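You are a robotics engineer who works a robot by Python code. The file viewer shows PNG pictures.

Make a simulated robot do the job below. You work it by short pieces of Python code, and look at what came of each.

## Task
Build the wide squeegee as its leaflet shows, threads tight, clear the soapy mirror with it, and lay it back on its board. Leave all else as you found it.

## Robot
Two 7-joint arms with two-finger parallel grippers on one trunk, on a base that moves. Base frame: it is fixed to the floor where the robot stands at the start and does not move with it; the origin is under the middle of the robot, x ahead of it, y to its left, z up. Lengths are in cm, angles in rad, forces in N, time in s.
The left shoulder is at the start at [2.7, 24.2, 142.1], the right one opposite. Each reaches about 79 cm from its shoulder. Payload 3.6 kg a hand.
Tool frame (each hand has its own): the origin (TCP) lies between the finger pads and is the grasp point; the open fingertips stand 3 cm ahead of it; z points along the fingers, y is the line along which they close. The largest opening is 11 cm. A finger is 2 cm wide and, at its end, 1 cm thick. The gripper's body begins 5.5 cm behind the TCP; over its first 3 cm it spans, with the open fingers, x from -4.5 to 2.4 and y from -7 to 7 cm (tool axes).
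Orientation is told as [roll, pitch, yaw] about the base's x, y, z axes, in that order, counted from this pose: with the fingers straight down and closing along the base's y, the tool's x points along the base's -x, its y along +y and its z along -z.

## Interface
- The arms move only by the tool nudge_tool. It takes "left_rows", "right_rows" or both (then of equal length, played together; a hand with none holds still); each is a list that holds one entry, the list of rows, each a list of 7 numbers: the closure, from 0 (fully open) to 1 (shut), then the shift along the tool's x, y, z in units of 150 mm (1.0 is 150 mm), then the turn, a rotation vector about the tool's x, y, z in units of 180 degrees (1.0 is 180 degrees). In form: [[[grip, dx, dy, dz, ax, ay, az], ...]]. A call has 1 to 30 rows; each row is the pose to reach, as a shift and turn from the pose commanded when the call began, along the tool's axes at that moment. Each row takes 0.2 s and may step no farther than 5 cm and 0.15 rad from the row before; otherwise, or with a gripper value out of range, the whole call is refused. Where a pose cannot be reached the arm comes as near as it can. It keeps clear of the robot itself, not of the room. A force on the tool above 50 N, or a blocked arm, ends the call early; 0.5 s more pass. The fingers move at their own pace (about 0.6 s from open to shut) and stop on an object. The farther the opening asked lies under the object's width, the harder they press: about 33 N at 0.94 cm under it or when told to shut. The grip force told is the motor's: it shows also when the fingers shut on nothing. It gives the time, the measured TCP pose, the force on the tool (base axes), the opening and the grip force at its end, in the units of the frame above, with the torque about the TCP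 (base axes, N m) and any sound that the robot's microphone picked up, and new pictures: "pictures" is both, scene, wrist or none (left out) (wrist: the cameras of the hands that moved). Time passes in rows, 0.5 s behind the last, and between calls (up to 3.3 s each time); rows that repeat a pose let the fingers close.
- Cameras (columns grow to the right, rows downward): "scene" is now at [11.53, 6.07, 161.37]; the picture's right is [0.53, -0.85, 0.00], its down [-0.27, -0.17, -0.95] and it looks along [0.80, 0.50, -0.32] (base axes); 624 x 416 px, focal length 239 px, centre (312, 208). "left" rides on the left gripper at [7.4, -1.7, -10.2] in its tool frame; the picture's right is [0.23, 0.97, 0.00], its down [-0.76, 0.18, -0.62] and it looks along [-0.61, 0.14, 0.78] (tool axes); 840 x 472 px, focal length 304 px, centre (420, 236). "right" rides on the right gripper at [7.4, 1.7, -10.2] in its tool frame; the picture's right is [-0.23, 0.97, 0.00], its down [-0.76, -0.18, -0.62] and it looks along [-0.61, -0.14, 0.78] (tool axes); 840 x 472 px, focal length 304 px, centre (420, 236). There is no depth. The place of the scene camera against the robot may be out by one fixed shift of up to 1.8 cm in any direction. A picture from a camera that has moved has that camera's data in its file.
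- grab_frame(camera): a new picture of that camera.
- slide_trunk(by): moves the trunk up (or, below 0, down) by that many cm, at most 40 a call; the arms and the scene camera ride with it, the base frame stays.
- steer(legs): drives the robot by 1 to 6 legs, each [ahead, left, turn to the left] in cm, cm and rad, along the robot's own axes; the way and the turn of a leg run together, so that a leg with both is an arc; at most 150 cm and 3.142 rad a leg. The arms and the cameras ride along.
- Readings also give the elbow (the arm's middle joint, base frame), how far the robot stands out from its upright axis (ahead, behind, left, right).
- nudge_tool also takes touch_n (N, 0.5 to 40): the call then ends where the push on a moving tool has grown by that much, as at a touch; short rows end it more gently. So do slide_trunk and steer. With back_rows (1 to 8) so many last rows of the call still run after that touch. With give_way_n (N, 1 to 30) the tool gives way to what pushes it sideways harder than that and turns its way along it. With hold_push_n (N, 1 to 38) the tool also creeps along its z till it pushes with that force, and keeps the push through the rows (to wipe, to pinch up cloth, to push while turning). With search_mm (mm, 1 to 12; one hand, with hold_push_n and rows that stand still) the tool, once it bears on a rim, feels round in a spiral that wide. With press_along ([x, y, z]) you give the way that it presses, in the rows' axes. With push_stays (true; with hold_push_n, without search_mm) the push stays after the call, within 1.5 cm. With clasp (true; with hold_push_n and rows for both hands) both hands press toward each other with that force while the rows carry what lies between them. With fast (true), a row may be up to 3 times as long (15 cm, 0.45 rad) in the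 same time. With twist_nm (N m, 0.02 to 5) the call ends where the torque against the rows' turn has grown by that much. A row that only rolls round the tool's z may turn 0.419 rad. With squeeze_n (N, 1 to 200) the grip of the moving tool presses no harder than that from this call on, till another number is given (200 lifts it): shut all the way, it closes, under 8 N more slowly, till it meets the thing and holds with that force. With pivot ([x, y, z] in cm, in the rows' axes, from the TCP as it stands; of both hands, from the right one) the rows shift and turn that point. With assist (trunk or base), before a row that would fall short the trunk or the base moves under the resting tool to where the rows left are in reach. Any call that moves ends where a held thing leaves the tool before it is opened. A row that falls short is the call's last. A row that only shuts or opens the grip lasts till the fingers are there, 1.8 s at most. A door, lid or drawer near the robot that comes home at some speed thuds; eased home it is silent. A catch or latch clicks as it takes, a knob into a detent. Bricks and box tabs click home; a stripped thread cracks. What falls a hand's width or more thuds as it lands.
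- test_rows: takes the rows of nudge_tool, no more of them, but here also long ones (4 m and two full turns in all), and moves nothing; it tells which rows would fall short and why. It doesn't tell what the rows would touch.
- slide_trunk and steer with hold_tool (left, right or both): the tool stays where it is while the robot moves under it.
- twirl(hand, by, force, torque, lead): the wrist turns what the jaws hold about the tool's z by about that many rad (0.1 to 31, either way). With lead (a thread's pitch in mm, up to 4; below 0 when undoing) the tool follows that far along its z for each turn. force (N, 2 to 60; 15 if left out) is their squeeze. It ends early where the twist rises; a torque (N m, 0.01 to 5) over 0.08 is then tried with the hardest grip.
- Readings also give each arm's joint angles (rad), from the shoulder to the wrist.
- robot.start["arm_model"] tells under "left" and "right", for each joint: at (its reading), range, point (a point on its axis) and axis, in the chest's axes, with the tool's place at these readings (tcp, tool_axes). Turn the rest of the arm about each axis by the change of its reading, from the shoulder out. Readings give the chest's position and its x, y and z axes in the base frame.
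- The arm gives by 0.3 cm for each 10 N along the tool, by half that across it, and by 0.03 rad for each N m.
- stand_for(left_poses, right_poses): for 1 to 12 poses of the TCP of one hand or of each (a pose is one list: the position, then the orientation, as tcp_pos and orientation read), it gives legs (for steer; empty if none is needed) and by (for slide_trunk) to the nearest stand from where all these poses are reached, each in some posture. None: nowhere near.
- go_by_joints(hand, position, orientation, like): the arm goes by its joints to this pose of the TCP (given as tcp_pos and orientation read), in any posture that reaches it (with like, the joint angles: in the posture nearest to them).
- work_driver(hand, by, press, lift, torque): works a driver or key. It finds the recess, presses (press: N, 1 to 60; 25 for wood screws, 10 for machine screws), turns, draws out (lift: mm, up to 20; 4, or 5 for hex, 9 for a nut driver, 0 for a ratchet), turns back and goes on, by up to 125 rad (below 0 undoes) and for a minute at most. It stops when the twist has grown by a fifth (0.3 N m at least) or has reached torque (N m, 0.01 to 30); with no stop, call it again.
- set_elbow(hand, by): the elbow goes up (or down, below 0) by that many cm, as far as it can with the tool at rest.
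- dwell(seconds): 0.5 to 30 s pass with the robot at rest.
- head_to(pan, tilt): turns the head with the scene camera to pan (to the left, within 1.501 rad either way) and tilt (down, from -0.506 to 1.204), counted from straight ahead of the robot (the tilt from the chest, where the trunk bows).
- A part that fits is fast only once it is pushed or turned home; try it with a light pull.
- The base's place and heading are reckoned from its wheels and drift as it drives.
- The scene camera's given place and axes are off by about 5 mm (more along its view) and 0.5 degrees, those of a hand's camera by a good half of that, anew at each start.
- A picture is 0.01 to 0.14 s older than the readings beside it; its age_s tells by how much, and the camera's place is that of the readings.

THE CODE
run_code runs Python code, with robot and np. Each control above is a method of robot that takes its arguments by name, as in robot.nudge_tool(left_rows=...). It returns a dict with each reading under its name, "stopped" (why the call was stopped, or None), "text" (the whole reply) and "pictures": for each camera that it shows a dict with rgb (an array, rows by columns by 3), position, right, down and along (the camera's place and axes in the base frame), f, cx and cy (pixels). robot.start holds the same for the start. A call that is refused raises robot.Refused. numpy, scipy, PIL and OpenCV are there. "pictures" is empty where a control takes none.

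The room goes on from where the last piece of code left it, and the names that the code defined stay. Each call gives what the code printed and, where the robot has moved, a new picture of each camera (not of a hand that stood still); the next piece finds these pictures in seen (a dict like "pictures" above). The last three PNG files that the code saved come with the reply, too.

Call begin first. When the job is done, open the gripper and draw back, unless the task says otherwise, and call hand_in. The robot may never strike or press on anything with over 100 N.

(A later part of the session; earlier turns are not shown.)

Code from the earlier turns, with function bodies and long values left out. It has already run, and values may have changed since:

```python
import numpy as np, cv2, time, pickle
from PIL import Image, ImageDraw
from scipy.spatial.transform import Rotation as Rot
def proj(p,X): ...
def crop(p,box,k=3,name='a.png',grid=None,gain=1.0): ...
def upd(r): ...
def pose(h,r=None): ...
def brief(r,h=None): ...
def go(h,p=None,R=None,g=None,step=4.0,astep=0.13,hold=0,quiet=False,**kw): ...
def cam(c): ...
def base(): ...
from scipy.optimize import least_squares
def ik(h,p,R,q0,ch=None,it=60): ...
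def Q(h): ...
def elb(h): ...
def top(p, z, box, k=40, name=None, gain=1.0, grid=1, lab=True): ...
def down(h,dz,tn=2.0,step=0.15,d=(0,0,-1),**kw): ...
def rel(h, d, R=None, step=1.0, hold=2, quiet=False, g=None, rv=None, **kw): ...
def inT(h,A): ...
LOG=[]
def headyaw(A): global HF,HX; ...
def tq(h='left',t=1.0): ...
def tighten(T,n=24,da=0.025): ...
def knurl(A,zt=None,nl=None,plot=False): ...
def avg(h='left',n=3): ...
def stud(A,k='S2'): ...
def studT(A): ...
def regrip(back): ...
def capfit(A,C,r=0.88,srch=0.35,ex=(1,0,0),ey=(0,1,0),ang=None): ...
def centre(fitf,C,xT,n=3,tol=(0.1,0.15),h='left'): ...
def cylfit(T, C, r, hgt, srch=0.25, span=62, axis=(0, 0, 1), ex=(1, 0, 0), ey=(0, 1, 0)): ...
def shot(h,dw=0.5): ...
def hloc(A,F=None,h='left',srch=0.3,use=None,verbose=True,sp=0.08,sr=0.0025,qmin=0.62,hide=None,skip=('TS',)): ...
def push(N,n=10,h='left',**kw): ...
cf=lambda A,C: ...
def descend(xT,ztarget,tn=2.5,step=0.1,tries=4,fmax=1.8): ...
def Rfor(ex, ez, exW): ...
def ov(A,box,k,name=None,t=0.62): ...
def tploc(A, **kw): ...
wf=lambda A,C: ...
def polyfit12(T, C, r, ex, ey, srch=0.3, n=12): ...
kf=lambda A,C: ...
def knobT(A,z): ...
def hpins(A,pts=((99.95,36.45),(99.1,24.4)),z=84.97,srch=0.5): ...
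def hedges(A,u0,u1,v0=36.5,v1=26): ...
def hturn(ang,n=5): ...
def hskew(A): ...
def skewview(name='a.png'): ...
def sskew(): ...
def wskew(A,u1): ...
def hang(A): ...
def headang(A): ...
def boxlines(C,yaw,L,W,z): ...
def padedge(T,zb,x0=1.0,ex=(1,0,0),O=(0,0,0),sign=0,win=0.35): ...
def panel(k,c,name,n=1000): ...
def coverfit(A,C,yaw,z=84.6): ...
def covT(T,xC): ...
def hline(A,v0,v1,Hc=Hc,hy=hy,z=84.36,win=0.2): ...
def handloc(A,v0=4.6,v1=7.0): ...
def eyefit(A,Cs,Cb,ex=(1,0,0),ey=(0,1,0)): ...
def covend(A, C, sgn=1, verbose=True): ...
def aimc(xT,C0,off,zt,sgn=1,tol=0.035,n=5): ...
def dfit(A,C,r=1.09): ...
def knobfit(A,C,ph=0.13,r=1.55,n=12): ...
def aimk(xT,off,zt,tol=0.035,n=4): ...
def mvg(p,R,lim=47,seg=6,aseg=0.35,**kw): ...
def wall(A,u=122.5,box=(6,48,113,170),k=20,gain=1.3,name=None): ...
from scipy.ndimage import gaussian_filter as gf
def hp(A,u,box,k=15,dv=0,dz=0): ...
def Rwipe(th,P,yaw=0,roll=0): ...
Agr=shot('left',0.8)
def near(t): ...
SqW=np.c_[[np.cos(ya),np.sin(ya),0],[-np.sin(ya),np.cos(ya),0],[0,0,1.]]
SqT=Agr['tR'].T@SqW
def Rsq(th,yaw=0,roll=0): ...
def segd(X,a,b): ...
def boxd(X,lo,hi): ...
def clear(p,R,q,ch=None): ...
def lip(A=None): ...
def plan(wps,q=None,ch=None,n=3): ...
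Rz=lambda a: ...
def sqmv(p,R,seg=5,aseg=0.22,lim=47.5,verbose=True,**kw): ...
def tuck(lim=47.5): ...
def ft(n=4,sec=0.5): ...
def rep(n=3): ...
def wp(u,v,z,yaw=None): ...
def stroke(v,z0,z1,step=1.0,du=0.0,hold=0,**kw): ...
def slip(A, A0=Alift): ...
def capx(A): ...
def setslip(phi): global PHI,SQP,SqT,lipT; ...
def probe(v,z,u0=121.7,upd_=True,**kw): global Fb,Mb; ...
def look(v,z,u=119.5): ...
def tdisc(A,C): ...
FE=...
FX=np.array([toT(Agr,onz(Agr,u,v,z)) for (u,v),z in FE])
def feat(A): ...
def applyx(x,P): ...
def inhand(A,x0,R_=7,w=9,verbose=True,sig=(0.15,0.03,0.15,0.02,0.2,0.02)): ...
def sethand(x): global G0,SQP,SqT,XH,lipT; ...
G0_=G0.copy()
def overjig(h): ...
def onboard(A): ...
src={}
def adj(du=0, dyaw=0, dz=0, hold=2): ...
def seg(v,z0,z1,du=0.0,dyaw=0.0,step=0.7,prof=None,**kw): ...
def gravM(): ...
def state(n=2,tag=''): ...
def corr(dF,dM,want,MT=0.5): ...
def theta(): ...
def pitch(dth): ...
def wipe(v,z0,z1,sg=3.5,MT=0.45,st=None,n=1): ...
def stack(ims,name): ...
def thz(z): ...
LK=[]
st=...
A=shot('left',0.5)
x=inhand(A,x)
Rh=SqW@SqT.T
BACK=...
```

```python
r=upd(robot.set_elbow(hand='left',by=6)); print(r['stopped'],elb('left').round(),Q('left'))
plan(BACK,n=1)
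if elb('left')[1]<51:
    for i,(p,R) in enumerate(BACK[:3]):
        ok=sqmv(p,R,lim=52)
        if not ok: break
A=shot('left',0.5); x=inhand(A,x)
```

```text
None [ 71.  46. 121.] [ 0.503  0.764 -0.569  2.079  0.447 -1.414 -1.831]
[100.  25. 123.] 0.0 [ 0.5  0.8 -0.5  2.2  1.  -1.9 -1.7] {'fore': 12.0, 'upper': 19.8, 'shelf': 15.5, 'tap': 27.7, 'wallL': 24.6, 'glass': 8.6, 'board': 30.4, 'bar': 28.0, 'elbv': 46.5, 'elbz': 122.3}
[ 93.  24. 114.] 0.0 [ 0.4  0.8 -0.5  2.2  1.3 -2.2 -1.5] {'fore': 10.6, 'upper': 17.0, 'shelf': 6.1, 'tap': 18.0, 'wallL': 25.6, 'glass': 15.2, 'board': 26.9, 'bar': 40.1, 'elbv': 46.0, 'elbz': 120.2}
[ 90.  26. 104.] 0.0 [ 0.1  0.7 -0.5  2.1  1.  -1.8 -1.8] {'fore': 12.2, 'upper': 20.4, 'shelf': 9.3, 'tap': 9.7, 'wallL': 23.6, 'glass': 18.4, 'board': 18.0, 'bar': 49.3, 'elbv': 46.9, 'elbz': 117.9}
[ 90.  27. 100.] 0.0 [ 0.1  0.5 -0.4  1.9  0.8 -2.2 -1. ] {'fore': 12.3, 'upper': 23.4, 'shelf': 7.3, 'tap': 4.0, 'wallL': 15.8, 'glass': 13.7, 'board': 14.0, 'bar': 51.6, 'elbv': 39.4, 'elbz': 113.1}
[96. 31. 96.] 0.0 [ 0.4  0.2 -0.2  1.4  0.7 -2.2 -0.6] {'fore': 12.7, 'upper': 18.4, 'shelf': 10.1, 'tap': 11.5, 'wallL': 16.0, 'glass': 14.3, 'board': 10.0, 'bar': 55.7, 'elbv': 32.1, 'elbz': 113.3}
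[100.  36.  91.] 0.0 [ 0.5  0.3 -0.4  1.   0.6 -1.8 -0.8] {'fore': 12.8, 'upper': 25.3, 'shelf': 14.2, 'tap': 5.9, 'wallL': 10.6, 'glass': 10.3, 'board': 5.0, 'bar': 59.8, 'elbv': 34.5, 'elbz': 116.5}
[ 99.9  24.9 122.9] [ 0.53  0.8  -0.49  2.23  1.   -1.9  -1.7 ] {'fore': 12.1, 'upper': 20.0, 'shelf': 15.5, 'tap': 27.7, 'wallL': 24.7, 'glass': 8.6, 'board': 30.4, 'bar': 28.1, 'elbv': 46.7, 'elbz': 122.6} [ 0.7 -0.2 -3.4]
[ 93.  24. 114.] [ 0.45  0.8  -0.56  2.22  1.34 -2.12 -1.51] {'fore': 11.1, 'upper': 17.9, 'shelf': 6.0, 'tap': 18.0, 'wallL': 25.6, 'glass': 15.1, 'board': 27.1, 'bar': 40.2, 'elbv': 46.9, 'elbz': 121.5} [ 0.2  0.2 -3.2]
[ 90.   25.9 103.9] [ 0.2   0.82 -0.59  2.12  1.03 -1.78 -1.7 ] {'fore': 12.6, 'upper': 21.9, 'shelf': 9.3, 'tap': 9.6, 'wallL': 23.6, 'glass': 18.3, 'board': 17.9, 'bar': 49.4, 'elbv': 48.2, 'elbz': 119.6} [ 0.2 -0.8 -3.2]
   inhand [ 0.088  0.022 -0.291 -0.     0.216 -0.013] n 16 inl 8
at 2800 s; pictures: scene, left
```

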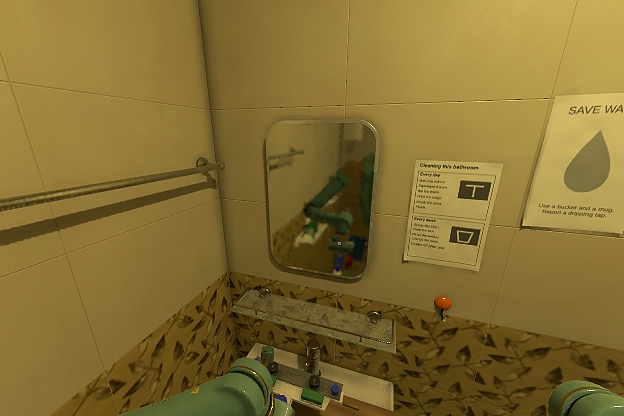

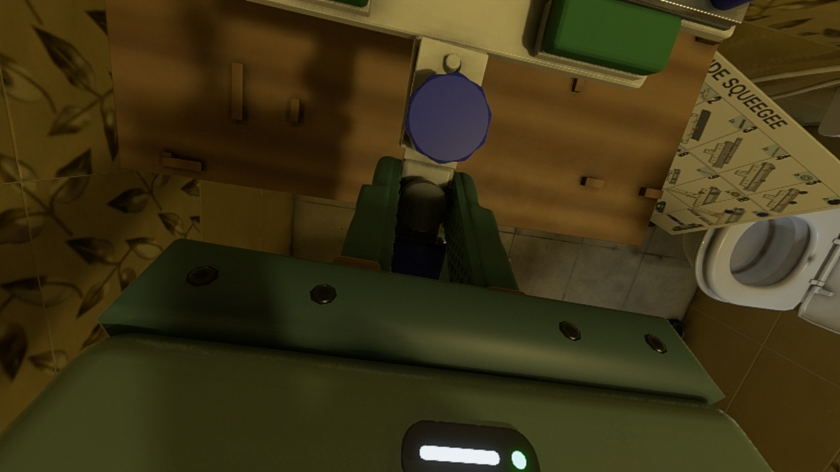

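```python
S=cam('scene'); crop(S,(255,110,390,290),6,name='c.png')
for i,(p,R) in enumerate(BACK[3:]):
    ok=sqmv(p,R,lim=52)
    if not ok: break
if ok:
    r=upd(robot.slide_trunk(by=-5,hold_tool='left')); brief(r,'left')
    r=upd(robot.head_to(pan=.8,tilt=.75))
A=shot('left',0.5); x=inhand(A,x); x=inhand(A,x); sethand(x); print(lip(),(pose('left')[1]@SqT).round(3))
```

```text
[90.  27.1 99.9] [ 0.17  0.54 -0.51  1.94  0.91 -2.15 -0.96] {'fore': 12.6, 'upper': 22.7, 'shelf': 7.4, 'tap': 4.0, 'wallL': 15.8, 'glass': 13.7, 'board': 13.9, 'bar': 51.6, 'elbv': 41.3, 'elbz': 114.4} [-0.1  0.  -3.4]
[95.9 31.  95.9] [ 0.36  0.3  -0.31  1.41  0.8  -2.22 -0.48] {'fore': 12.8, 'upper': 18.0, 'shelf': 10.2, 'tap': 11.6, 'wallL': 16.0, 'glass': 14.4, 'board': 9.9, 'bar': 55.7, 'elbv': 34.1, 'elbz': 113.9} [ 0.7 -0.7 -3.1]
[100.1  36.6  91.2] [ 0.53  0.38 -0.43  0.98  0.7  -1.78 -0.73] {'fore': 12.8, 'upper': 25.2, 'shelf': 13.9, 'tap': 5.9, 'wallL': 10.5, 'glass': 10.2, 'board': 5.1, 'bar': 59.5, 'elbv': 35.3, 'elbz': 116.9} [ 0.4  0.4 -3.1]
t=2812.9 stop=None
  left: p=[100.12  36.56  91.2 ] o=[ 0.002  0.393 -1.612] F=[-0.1 -0.3 -3.6] M=[-0.2   0.02  0.  ] w=2.28 ff=32.4 el=[ 71.  36. 111.]
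   inhand [ 0.096 -0.022 -0.189  0.003  0.228 -0.003] n 14 inl 6
   inhand [ 0.103 -0.034 -0.184  0.006  0.232 -0.001] n 14 inl 6
[100.414  51.199  88.289] [[ 1.     0.006  0.006]
 [-0.006  1.    -0.013]
 [-0.006  0.013  1.   ]]
at 2815 s; pictures: scene, right, left, c.png
```

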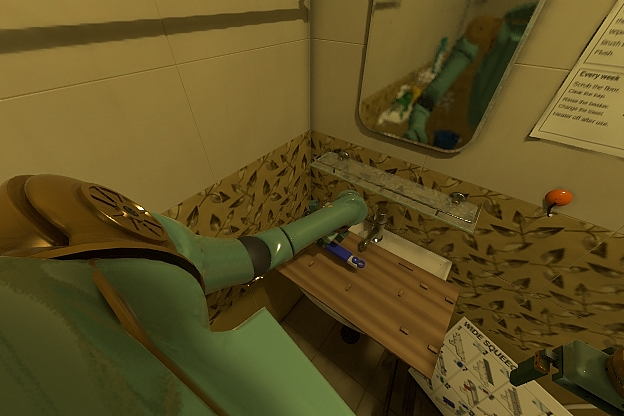

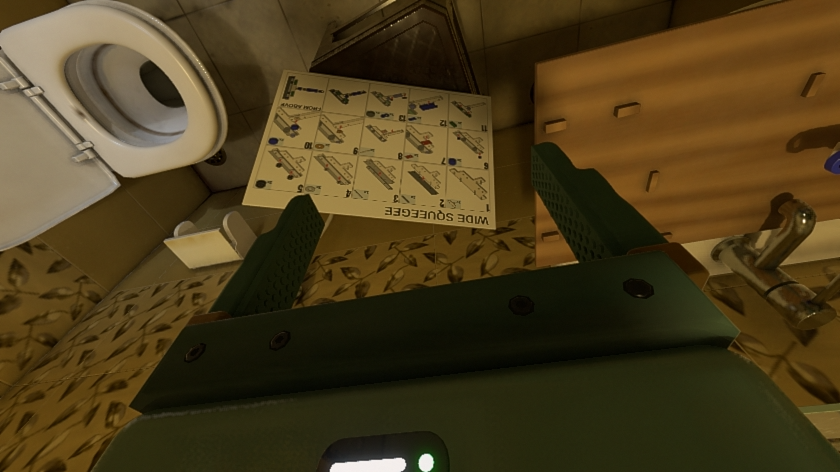

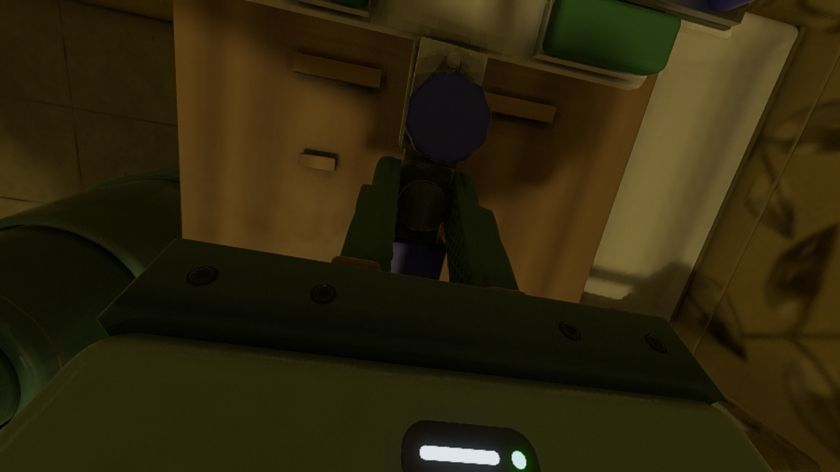

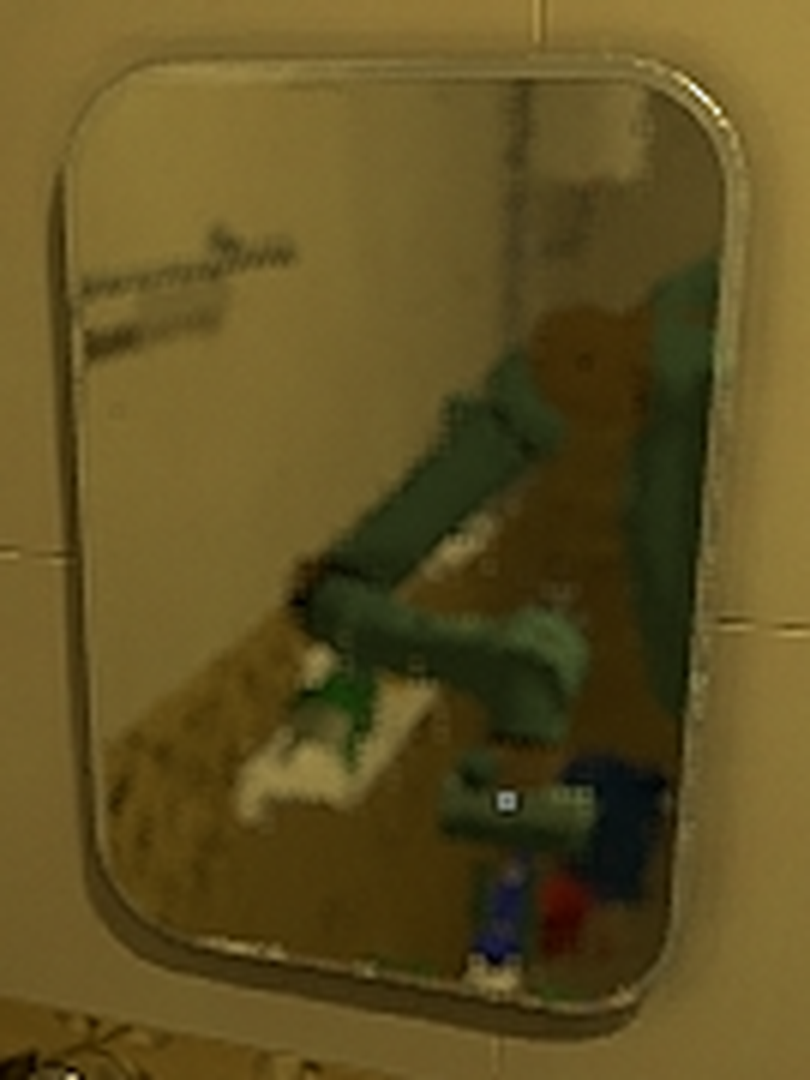

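```python
open('h35.py','w').write('''
Tg=inT('left',Agr); NZ=Agr['tR'].T@np.array([0,0,1.])
def featB(A):
    a=gf(A['rgb'].astype(np.float32),(0.7,0.7,0))+6; s=a.sum(-1); ch=np.stack([a[...,1]/s*6,a[...,2]/s*6,np.log(s)*0.5],-1)
    return np.sqrt(np.sqrt((np.gradient(ch,axis=0)**2+np.gradient(ch,axis=1)**2).sum(-1))+0.004).astype(np.float32)
FA0=featB(Agr)
def inhand2(A,x0,R_=5,w=10,verbose=True,sig=(0.15,0.03,0.15,0.02,0.2,0.02),draw=None):
    T=inT('left',A); B=feat(A); x=np.array(x0,float); xp=x.copy()
    for it in range(3):
        U=[];I=[]; Rx_=Rot.from_rotvec(x[3:]).as_matrix(); n=Rx_@NZ
        for i in range(len(FE)):
            P=applyx(x,FX[i]); pf=proj(T,P); pu,pv=np.round(pf).astype(int)
            if pv<3 or pu>830: continue
            gu,gv=np.meshgrid(np.arange(-w,w+1)+pf[0],np.arange(-w,w+1)+pf[1])
            D=T['along']+((gu-T['cx'])/T['f'])[...,None]*T['right']+((gv-T['cy'])/T['f'])[...,None]*T['down']
            X=T['position']+D*(((P-T['position'])@n)/(D@n))[...,None]
            X0=(X.reshape(-1,3)-G0_-x[:3])@Rx_+G0_; uv=proj(Tg,X0).reshape(2*w+1,2*w+1,2).astype(np.float32)
            t=cv2.remap(FA0,uv[...,0],uv[...,1],cv2.INTER_LINEAR,borderMode=cv2.BORDER_REPLICATE)
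            S_=cv2.matchTemplate(B[pv+40-w-R_:pv+41+w+R_,pu+40-w-R_:pu+41+w+R_],t,cv2.TM_CCOEFF_NORMED)
            S_=cv2.resize(S_,None,fx=4,fy=4,interpolation=cv2.INTER_CUBIC); j,k=np.unravel_index(S_.argmax(),S_.shape)
            if S_.max()>0.45: U.append((pu+(k+.5)/4-.5-R_,pv+(j+.5)/4-.5-R_)); I.append(i)
        U=np.array(U); s=least_squares(lambda y:np.r_[(proj(T,applyx(y,FX[I]))-U).ravel()/0.8,(y-xp)/np.array(sig)],x,loss='cauchy',x_scale=np.array(sig)); x=s.x; R_=4
    res=np.linalg.norm(proj(T,applyx(x,FX[I]))-U,axis=1)
    if verbose: print('   inhand2',x.round(3),'n',len(I),'inl',int((res<1.5).sum()),res.round(1))
    if draw:
        im=crop(A,(220,0,780,260),2.2,name=None,gain=1.6); d=ImageDraw.Draw(im)
        for q in proj(T,applyx(x,FX)): X_,Y_=(q[0]+.5-220)*2.2,(q[1]+.5)*2.2; d.ellipse([X_-3,Y_-3,X_+3,Y_+3],outline=(255,0,0))
        im.save(draw)
    return x
''')
exec(open('h35.py').read())
print(Tg.keys())
for B_ in LOG[-3:]: xx=inhand2(B_,[0.09,0.01,-0.25,0,0.22,-0.012],draw='a.png')
inhand2(Agr,[0]*6,draw='b.png')
```

```text
dict_keys(['f', 'cx', 'cy', 'position', 'right', 'down', 'along', 'rgb'])
   inhand2 [ 0.063  0.022 -0.271  0.003  0.221 -0.016] n 15 inl 7 [3.9 2.8 4.4 2.1 0.6 5.1 0.4 1.2 1.5 0.7 1.1 4.3 3.6 0.3 1.2]
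   inhand2 [ 0.09   0.001 -0.284  0.007  0.221 -0.008] n 15 inl 9 [2.2 3.4 6.1 3.7 0.5 0.5 3.2 0.3 1.3 0.9 0.5 1.1 0.6 3.5 0.5]
   inhand2 [ 0.067 -0.004 -0.249  0.001  0.216 -0.007] n 15 inl 7 [4.1 1.7 4.6 0.2 0.3 2.5 0.5 0.7 0.6 0.5 3.  3.4 1.3 5.3 1.6]
   inhand2 [ 0.005 -0.001 -0.016  0.    -0.001 -0.   ] n 20 inl 20 [0.2 0.1 0.1 0.2 0.2 0.2 0.1 0.2 0.1 0.1 0.3 0.2 0.2 0.2 0.2 0.1 0.1 0.1 0.1 0.1]
at 2815 s; pictures: a.png, b.png
```

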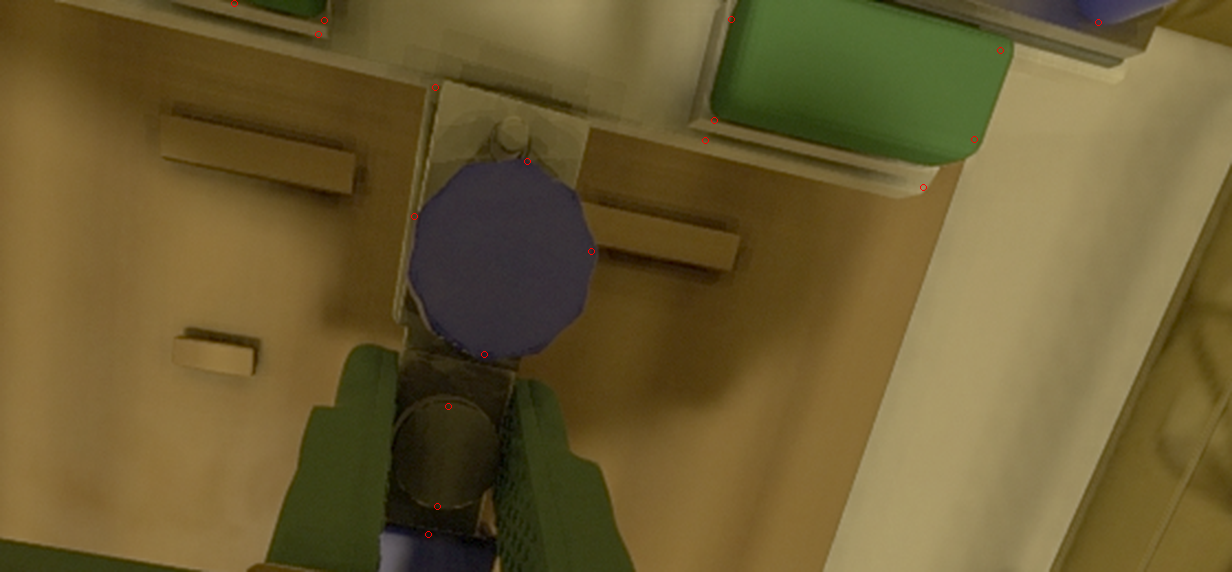

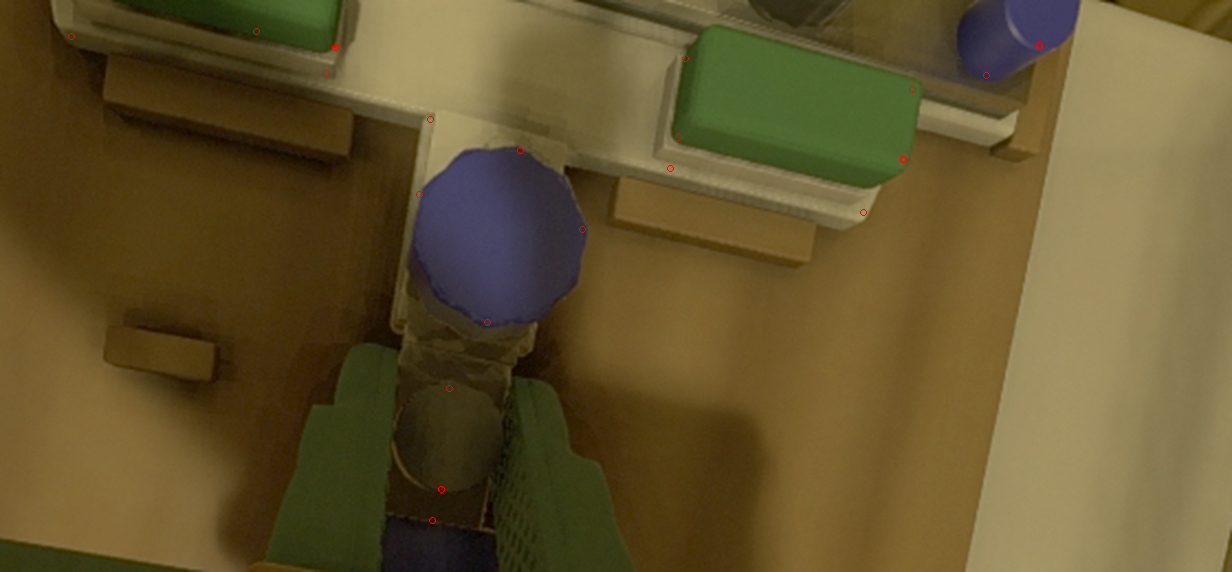

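```python
x=np.array([0.08,0.005,-0.25,0.002,0.228,-0.01]); sethand(x)
p,R=overjig(2.5); r=go('left',p+[-0.08,0,0],R,step=0.7,hold=2,quiet=True)
p,R=overjig(1.3); r=go('left',p+[-0.08,0,0],R,step=0.4,hold=3)
Fb,Mb=ft(3); GM0=gravM()
A=shot('left',0.5); print(lip(A),(A['tR']@SqT).round(3)); crop(A,(180,0,800,260),2,name='a.png',gain=1.6)
```

```text
t=2817.4 stop=None
  left: p=[100.1   36.42  87.4 ] o=[ 0.006  0.378 -1.602] F=[-0.3 -1.1 -3.5] M=[-0.21 -0.02  0.01] w=2.28 ff=32.6 el=[ 72.  36. 111.]
[100.155  51.003  84.357] [[ 1.    -0.01  -0.004]
 [ 0.01   1.     0.005]
 [ 0.003 -0.005  1.   ]]
at 2819 s; pictures: scene, left, a.png
```

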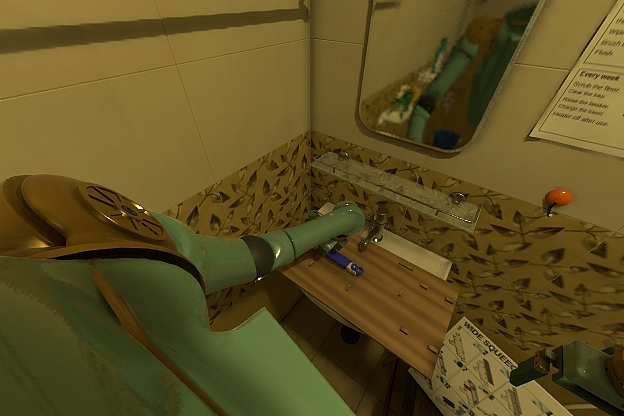

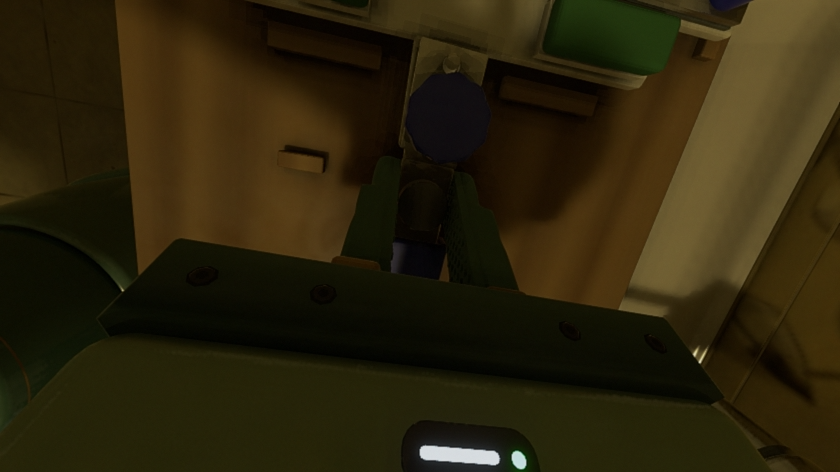

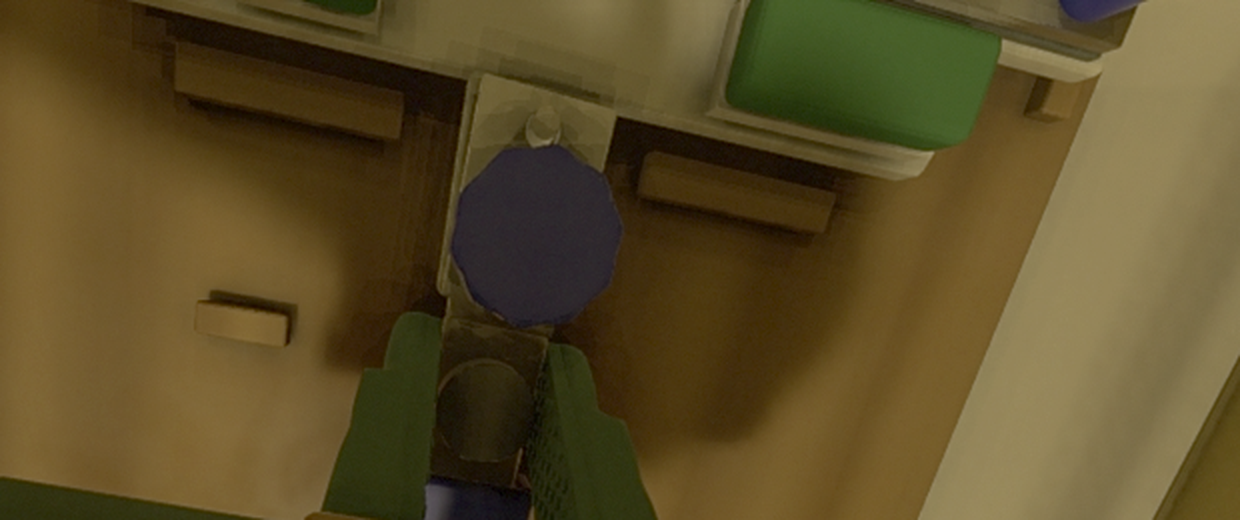

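```python
def sup(n=2):
    F,M=ft(n); dF,dM=F-Fb,M-Mb; p,R=pose('left'); N=max(dF[2],0.3)
    print('lip',lip().round(2),'dF',dF.round(2),'dM',dM.round(3),'support at du',round(float(-dM[1]*100/N),1),'dv',round(float(dM[0]*100/N),1)); return dF,dM
r=down('left',1.7,tn=2.5,step=0.1); dF,dM=sup(3)
A=shot('left',0.5); print(lip(A),(A['tR']@SqT).round(3)); crop(A,(180,0,800,260),2,name='a.png',gain=1.6)
```

```text
t=2821.9 stop=stopped in row 10 (left hand): the force on the tool changed by as much as was asked; the commanded pose now lies on the row's line, as far along as the tool got
  left: p=[100.01  36.31  86.72] o=[ 0.006  0.379 -1.603] F=[ 0.   0.  -2.9] M=[-0.02  0.03  0.03] w=2.28 ff=32.4 el=[ 72.  36. 111.]
lip [100.13  50.86  83.69] dF [-0.3   0.26  0.62] dM [0.111 0.047 0.013] support at du -7.6 dv 17.7
[100.152  50.878  83.617] [[ 1.    -0.009 -0.003]
 [ 0.01   1.     0.001]
 [ 0.003 -0.001  1.   ]]
at 2824 s; pictures: scene, left, a.png
```

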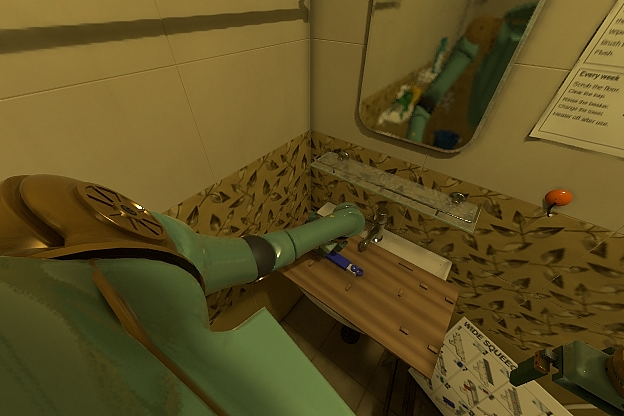

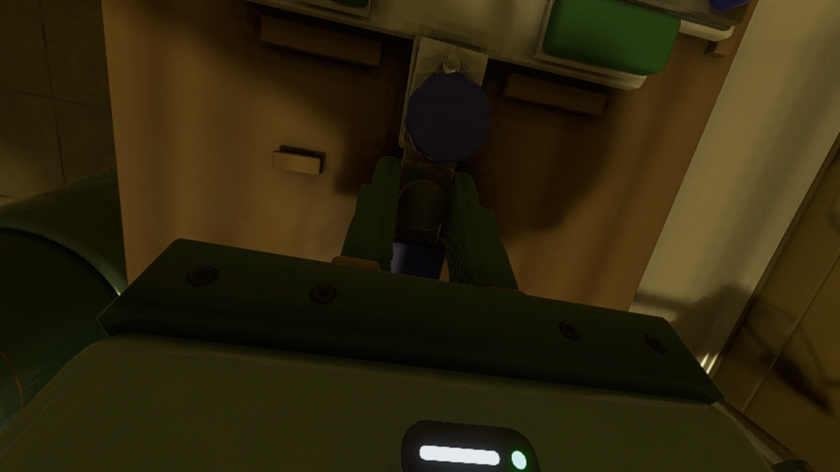

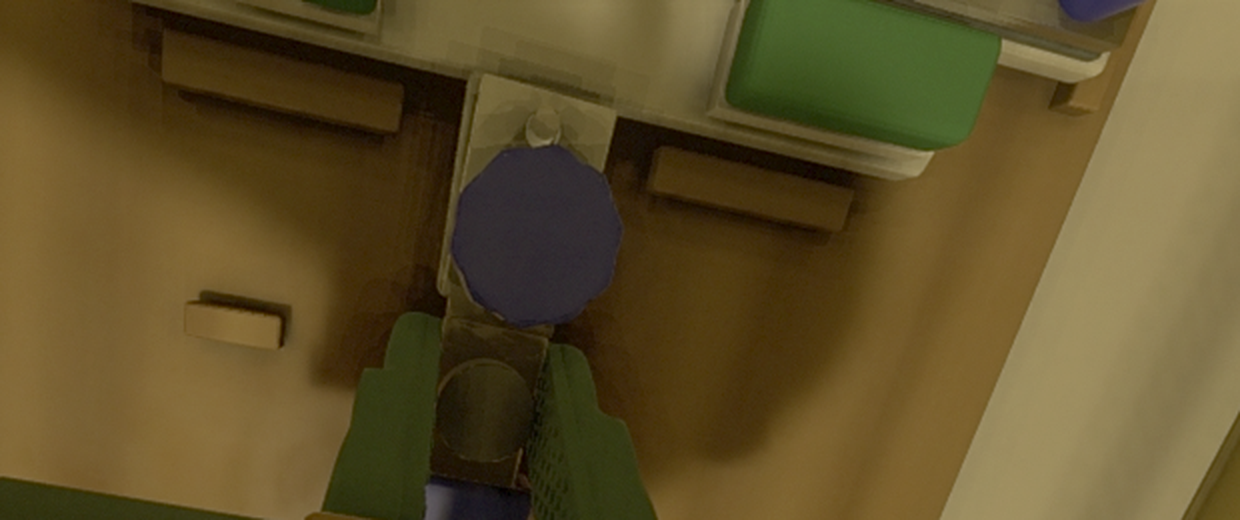

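```python
r=rel('left',(0.14,0.05,0.2),step=0.1,hold=3,quiet=True); print(lip())
r=down('left',1.2,tn=2.5,step=0.08); dF,dM=sup(3)
A=shot('left',0.5); print(lip(A),(A['tR']@SqT).round(3)); crop(A,(180,0,800,260),2,name='a.png',gain=1.6)
```

```text
[100.229  51.051  83.763]
t=2826.5 stop=stopped in row 4 (left hand): the force on the tool changed by as much as was asked; the commanded pose now lies on the row's line, as far along as the tool got
  left: p=[100.22  36.62  86.74] o=[ 0.004  0.378 -1.601] F=[-0.4  0.6 -2.8] M=[-0.09  0.02  0.  ] w=2.28 ff=32.5 el=[ 72.  36. 112.]
lip [100.3   51.19  83.67] dF [ 0.09 -0.19  0.01] dM [ 0.047 -0.025 -0.023] support at du 8.4 dv 15.8
[100.272  51.107  83.651] [[ 1.    -0.011 -0.003]
 [ 0.011  1.     0.005]
 [ 0.003 -0.005  1.   ]]
at 2829 s; pictures: scene, a.png
```

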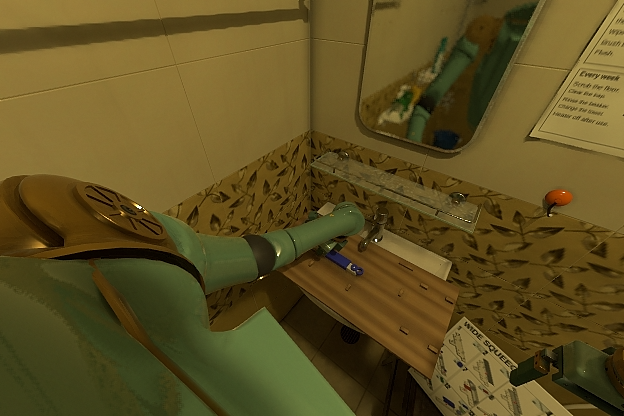

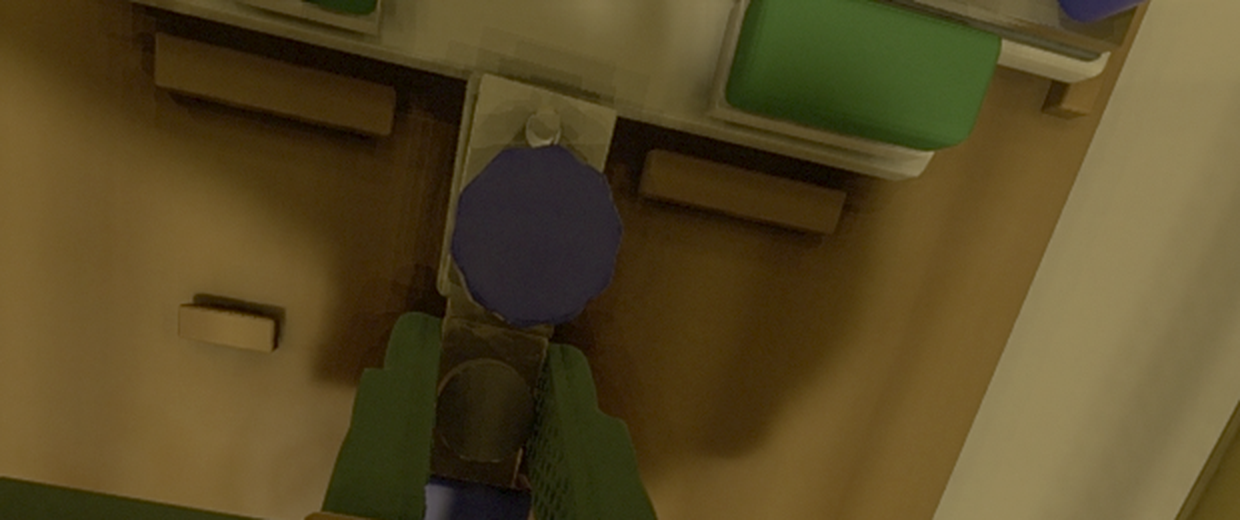

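```python
r=rel('left',(0,-0.05,-0.2),step=0.07,hold=2,quiet=True); dF,dM=sup(2)
for k in range(4):
    r=rel('left',(-0.07,0,0),step=0.035,hold=1,quiet=True); dF,dM=sup(2)
    if dF[2]<0.5 and abs(dM[0])<0.06 or dM[1]>0.03: break
A=shot('left',0.5); print(lip(A),(A['tR']@SqT).round(3)); crop(A,(180,0,800,260),2,name='a.png',gain=1.6)
```

```text
lip [100.31  51.01  83.61] dF [0.53 0.54 2.94] dM [ 0.406  0.003 -0.072] support at du -0.1 dv 13.8
lip [100.27  51.    83.61] dF [0.51 1.05 2.7 ] dM [ 0.402 -0.007 -0.082] support at du 0.2 dv 14.9
lip [100.21  50.94  83.74] dF [1.14 0.57 3.45] dM [ 0.46   0.02  -0.092] support at du -0.6 dv 13.3
lip [100.06  51.07  83.64] dF [ 1.1  -0.79  2.57] dM [ 0.325  0.028 -0.062] support at du -1.1 dv 12.6
lip [100.05  51.07  83.64] dF [ 1.05 -1.02  2.7 ] dM [ 0.327 -0.021 -0.057] support at du 0.8 dv 12.1
[100.055  51.105  83.648] [[ 1.    -0.008 -0.002]
 [ 0.008  1.    -0.002]
 [ 0.002  0.002  1.   ]]
at 2838 s; pictures: scene, a.png
```

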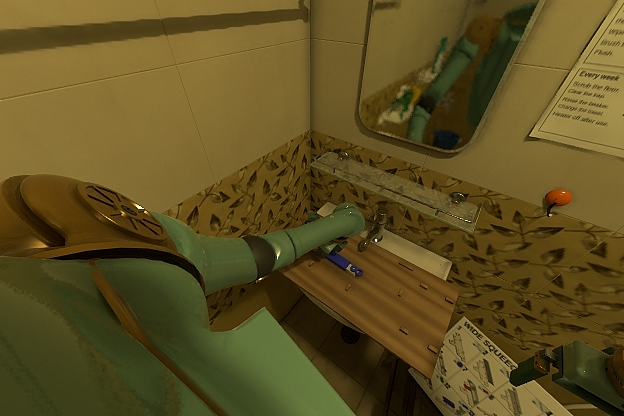

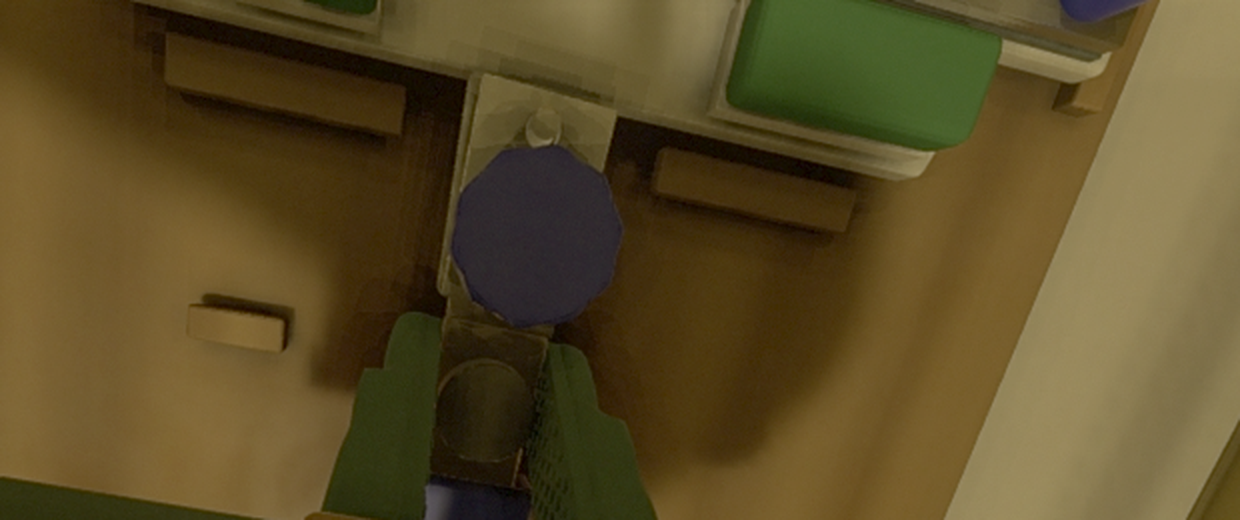

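```python
r=rel('left',(0.18,0,0.5),step=0.15,hold=2,quiet=True); dF,dM=sup(2)
print(len(LOG))
C=[]
for i,a in enumerate(LOG):
    try:
        uv=proj(a,np.array([[88,44,83.5],[88,52,83.5],[113,44,83.5],[113,52,83.5]]))
        dist=(np.array([100,48,83.5])-a['position'])@a['along']
        ins=((uv[:,0]>0)&(uv[:,0]<840)&(uv[:,1]>0)&(uv[:,1]<260)).sum()
        if ins>=4 and dist>0: C.append(i); print(i,a['h'],a['t'],a['position'].round(),round(dist))
    except Exception as e: pass
```

```text
lip [100.29  50.98  83.96] dF [ 0.06  0.27 -0.52] dM [ 0.012  0.008 -0.012] support at du -2.6 dv 4.0
501
8 left 309.3 [ 98.  38. 100.] 19
62 right 528.5 [ 92. -12. 104.] 47
63 right 531.2 [ 91. -20.  87.] 62
64 left 536.7 [89. 31. 93.] 21
111 left 812.6 [93. 32. 91.] 17
124 left 847.0 [94. 55. 98.] 16
129 left 878.4 [94. 55. 98.] 16
130 left 880.0 [94. 55. 98.] 16
154 left 1030.3 [106.  54.  98.] 16
158 left 1044.1 [106.  55.  98.] 16
164 left 1071.7 [106.  55.  98.] 16
at 2840 s; pictures: scene, left
```

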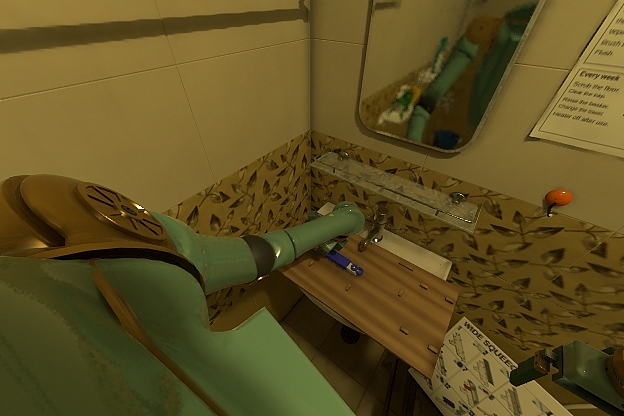

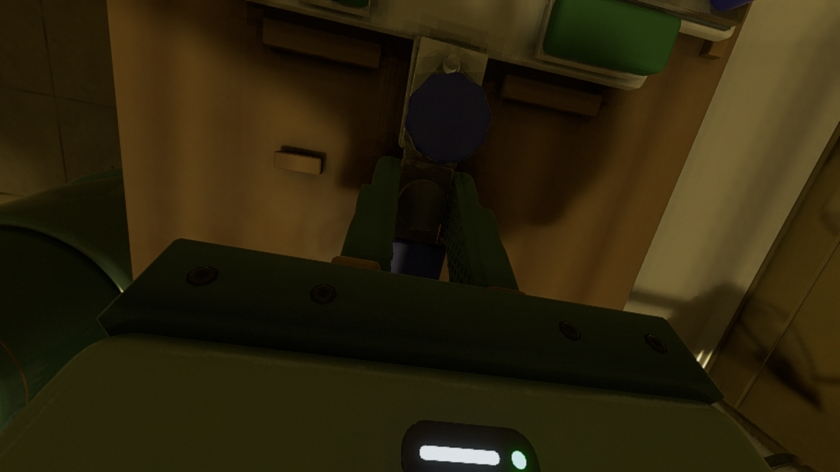

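```python
crop(LOG[8],(0,0,840,330),1.6,name='a.png',gain=1.5)
crop(LOG[124],(0,0,840,330),1.6,name='b.png',gain=1.5)
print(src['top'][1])
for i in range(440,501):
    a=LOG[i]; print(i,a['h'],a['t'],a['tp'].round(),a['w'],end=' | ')
```

```text
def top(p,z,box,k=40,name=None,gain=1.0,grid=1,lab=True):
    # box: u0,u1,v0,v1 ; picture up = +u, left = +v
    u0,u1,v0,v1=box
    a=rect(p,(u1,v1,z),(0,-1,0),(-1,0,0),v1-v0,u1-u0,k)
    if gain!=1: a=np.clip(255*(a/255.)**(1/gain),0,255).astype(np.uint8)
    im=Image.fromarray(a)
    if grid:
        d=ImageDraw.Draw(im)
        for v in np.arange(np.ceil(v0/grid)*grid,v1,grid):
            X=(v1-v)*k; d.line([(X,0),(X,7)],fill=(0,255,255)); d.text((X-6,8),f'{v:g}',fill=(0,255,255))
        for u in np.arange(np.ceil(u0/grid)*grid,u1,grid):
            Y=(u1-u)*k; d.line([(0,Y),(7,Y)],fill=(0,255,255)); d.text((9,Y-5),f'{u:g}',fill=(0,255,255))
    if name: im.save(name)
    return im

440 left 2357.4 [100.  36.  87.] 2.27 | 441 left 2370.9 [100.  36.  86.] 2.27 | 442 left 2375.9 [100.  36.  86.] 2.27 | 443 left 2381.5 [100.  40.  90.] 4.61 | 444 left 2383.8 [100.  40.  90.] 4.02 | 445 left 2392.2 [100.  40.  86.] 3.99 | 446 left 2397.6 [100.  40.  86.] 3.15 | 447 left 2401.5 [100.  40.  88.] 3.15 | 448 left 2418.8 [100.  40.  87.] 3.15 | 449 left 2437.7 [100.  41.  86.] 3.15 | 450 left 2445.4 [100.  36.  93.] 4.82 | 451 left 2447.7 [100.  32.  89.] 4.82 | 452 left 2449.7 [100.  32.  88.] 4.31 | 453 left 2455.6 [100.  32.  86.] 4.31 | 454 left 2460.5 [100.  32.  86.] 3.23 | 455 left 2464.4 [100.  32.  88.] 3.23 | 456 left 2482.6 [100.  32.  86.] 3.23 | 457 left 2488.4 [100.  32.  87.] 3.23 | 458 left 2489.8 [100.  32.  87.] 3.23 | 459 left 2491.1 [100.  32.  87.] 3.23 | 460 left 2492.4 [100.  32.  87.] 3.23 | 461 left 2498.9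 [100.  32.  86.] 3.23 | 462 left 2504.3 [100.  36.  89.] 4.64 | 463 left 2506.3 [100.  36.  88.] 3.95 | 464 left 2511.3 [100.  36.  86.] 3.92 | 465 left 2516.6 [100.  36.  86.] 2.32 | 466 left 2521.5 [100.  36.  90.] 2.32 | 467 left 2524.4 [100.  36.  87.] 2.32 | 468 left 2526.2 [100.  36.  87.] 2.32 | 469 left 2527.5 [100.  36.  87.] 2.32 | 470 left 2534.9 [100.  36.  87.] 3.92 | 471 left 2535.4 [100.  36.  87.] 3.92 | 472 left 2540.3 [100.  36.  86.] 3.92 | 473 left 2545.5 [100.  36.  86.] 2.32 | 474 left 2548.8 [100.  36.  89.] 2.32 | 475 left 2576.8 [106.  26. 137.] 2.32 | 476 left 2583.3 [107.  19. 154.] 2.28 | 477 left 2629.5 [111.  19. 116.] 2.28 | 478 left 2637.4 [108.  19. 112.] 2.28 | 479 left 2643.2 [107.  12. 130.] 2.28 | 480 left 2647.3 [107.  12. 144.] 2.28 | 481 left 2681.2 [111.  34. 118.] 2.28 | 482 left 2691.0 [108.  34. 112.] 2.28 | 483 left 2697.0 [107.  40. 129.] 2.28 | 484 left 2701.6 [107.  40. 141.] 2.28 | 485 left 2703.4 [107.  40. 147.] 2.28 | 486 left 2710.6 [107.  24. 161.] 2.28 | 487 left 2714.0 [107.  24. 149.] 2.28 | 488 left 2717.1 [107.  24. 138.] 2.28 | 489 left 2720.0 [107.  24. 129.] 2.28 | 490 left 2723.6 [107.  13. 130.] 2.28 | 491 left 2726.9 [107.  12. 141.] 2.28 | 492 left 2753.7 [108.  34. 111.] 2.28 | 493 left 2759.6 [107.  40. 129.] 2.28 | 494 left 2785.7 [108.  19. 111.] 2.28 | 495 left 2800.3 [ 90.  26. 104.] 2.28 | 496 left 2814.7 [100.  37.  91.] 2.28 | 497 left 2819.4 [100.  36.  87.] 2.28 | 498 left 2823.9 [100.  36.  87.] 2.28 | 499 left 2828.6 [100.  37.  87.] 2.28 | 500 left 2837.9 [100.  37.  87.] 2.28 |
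at 2840 s; pictures: a.png, b.png
```

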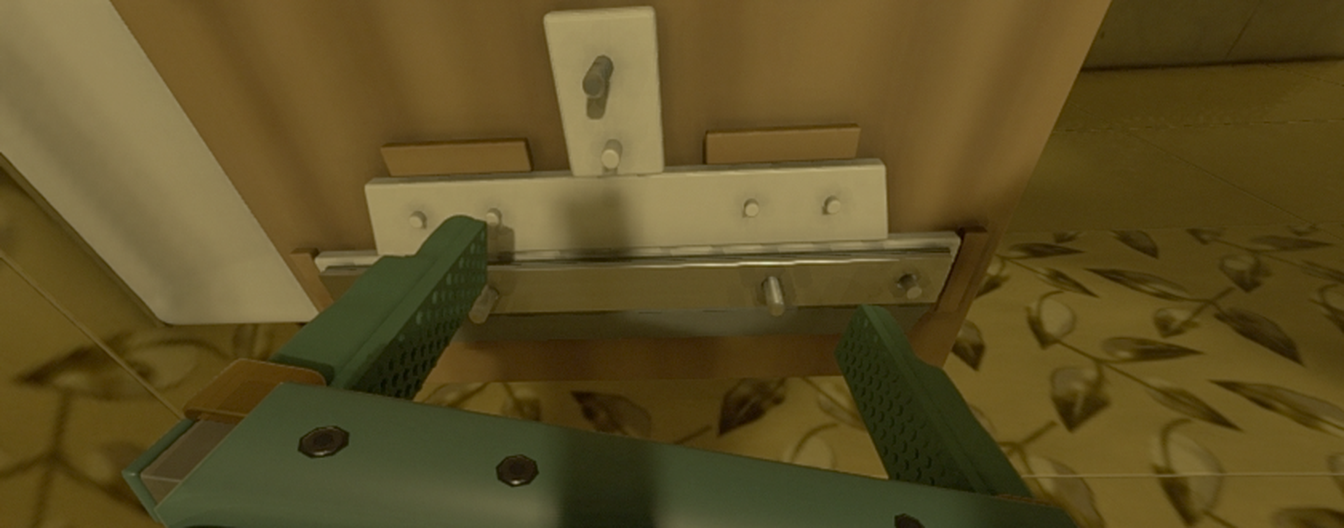

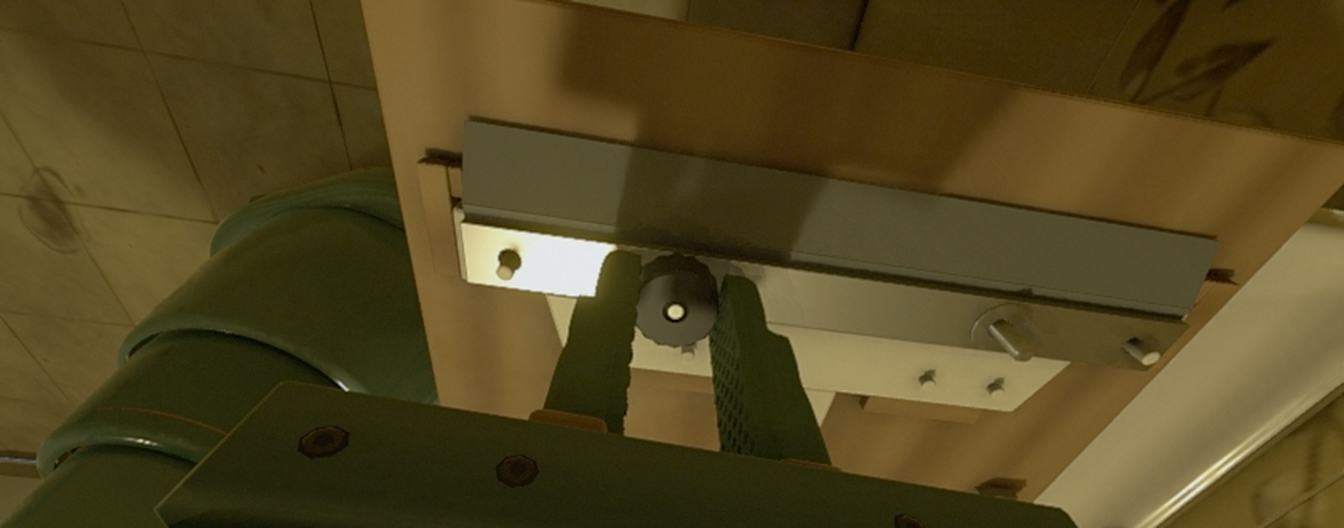

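```python
top(LOG[495],83.4,(84,116,28,56),k=25,name='a.png',gain=1.6)
a=top(Agr,83.5,(90,116,36,52),k=32,gain=1.6); b=top(LOG[500],83.5,(90,116,36,52),k=32,gain=1.8)
im=Image.new('RGB',(a.width*2,a.height)); im.paste(a,(0,0)); im.paste(b,(a.width,0)); im.save('b.png')
```

```text
at 2840 s; pictures: a.png, b.png
```

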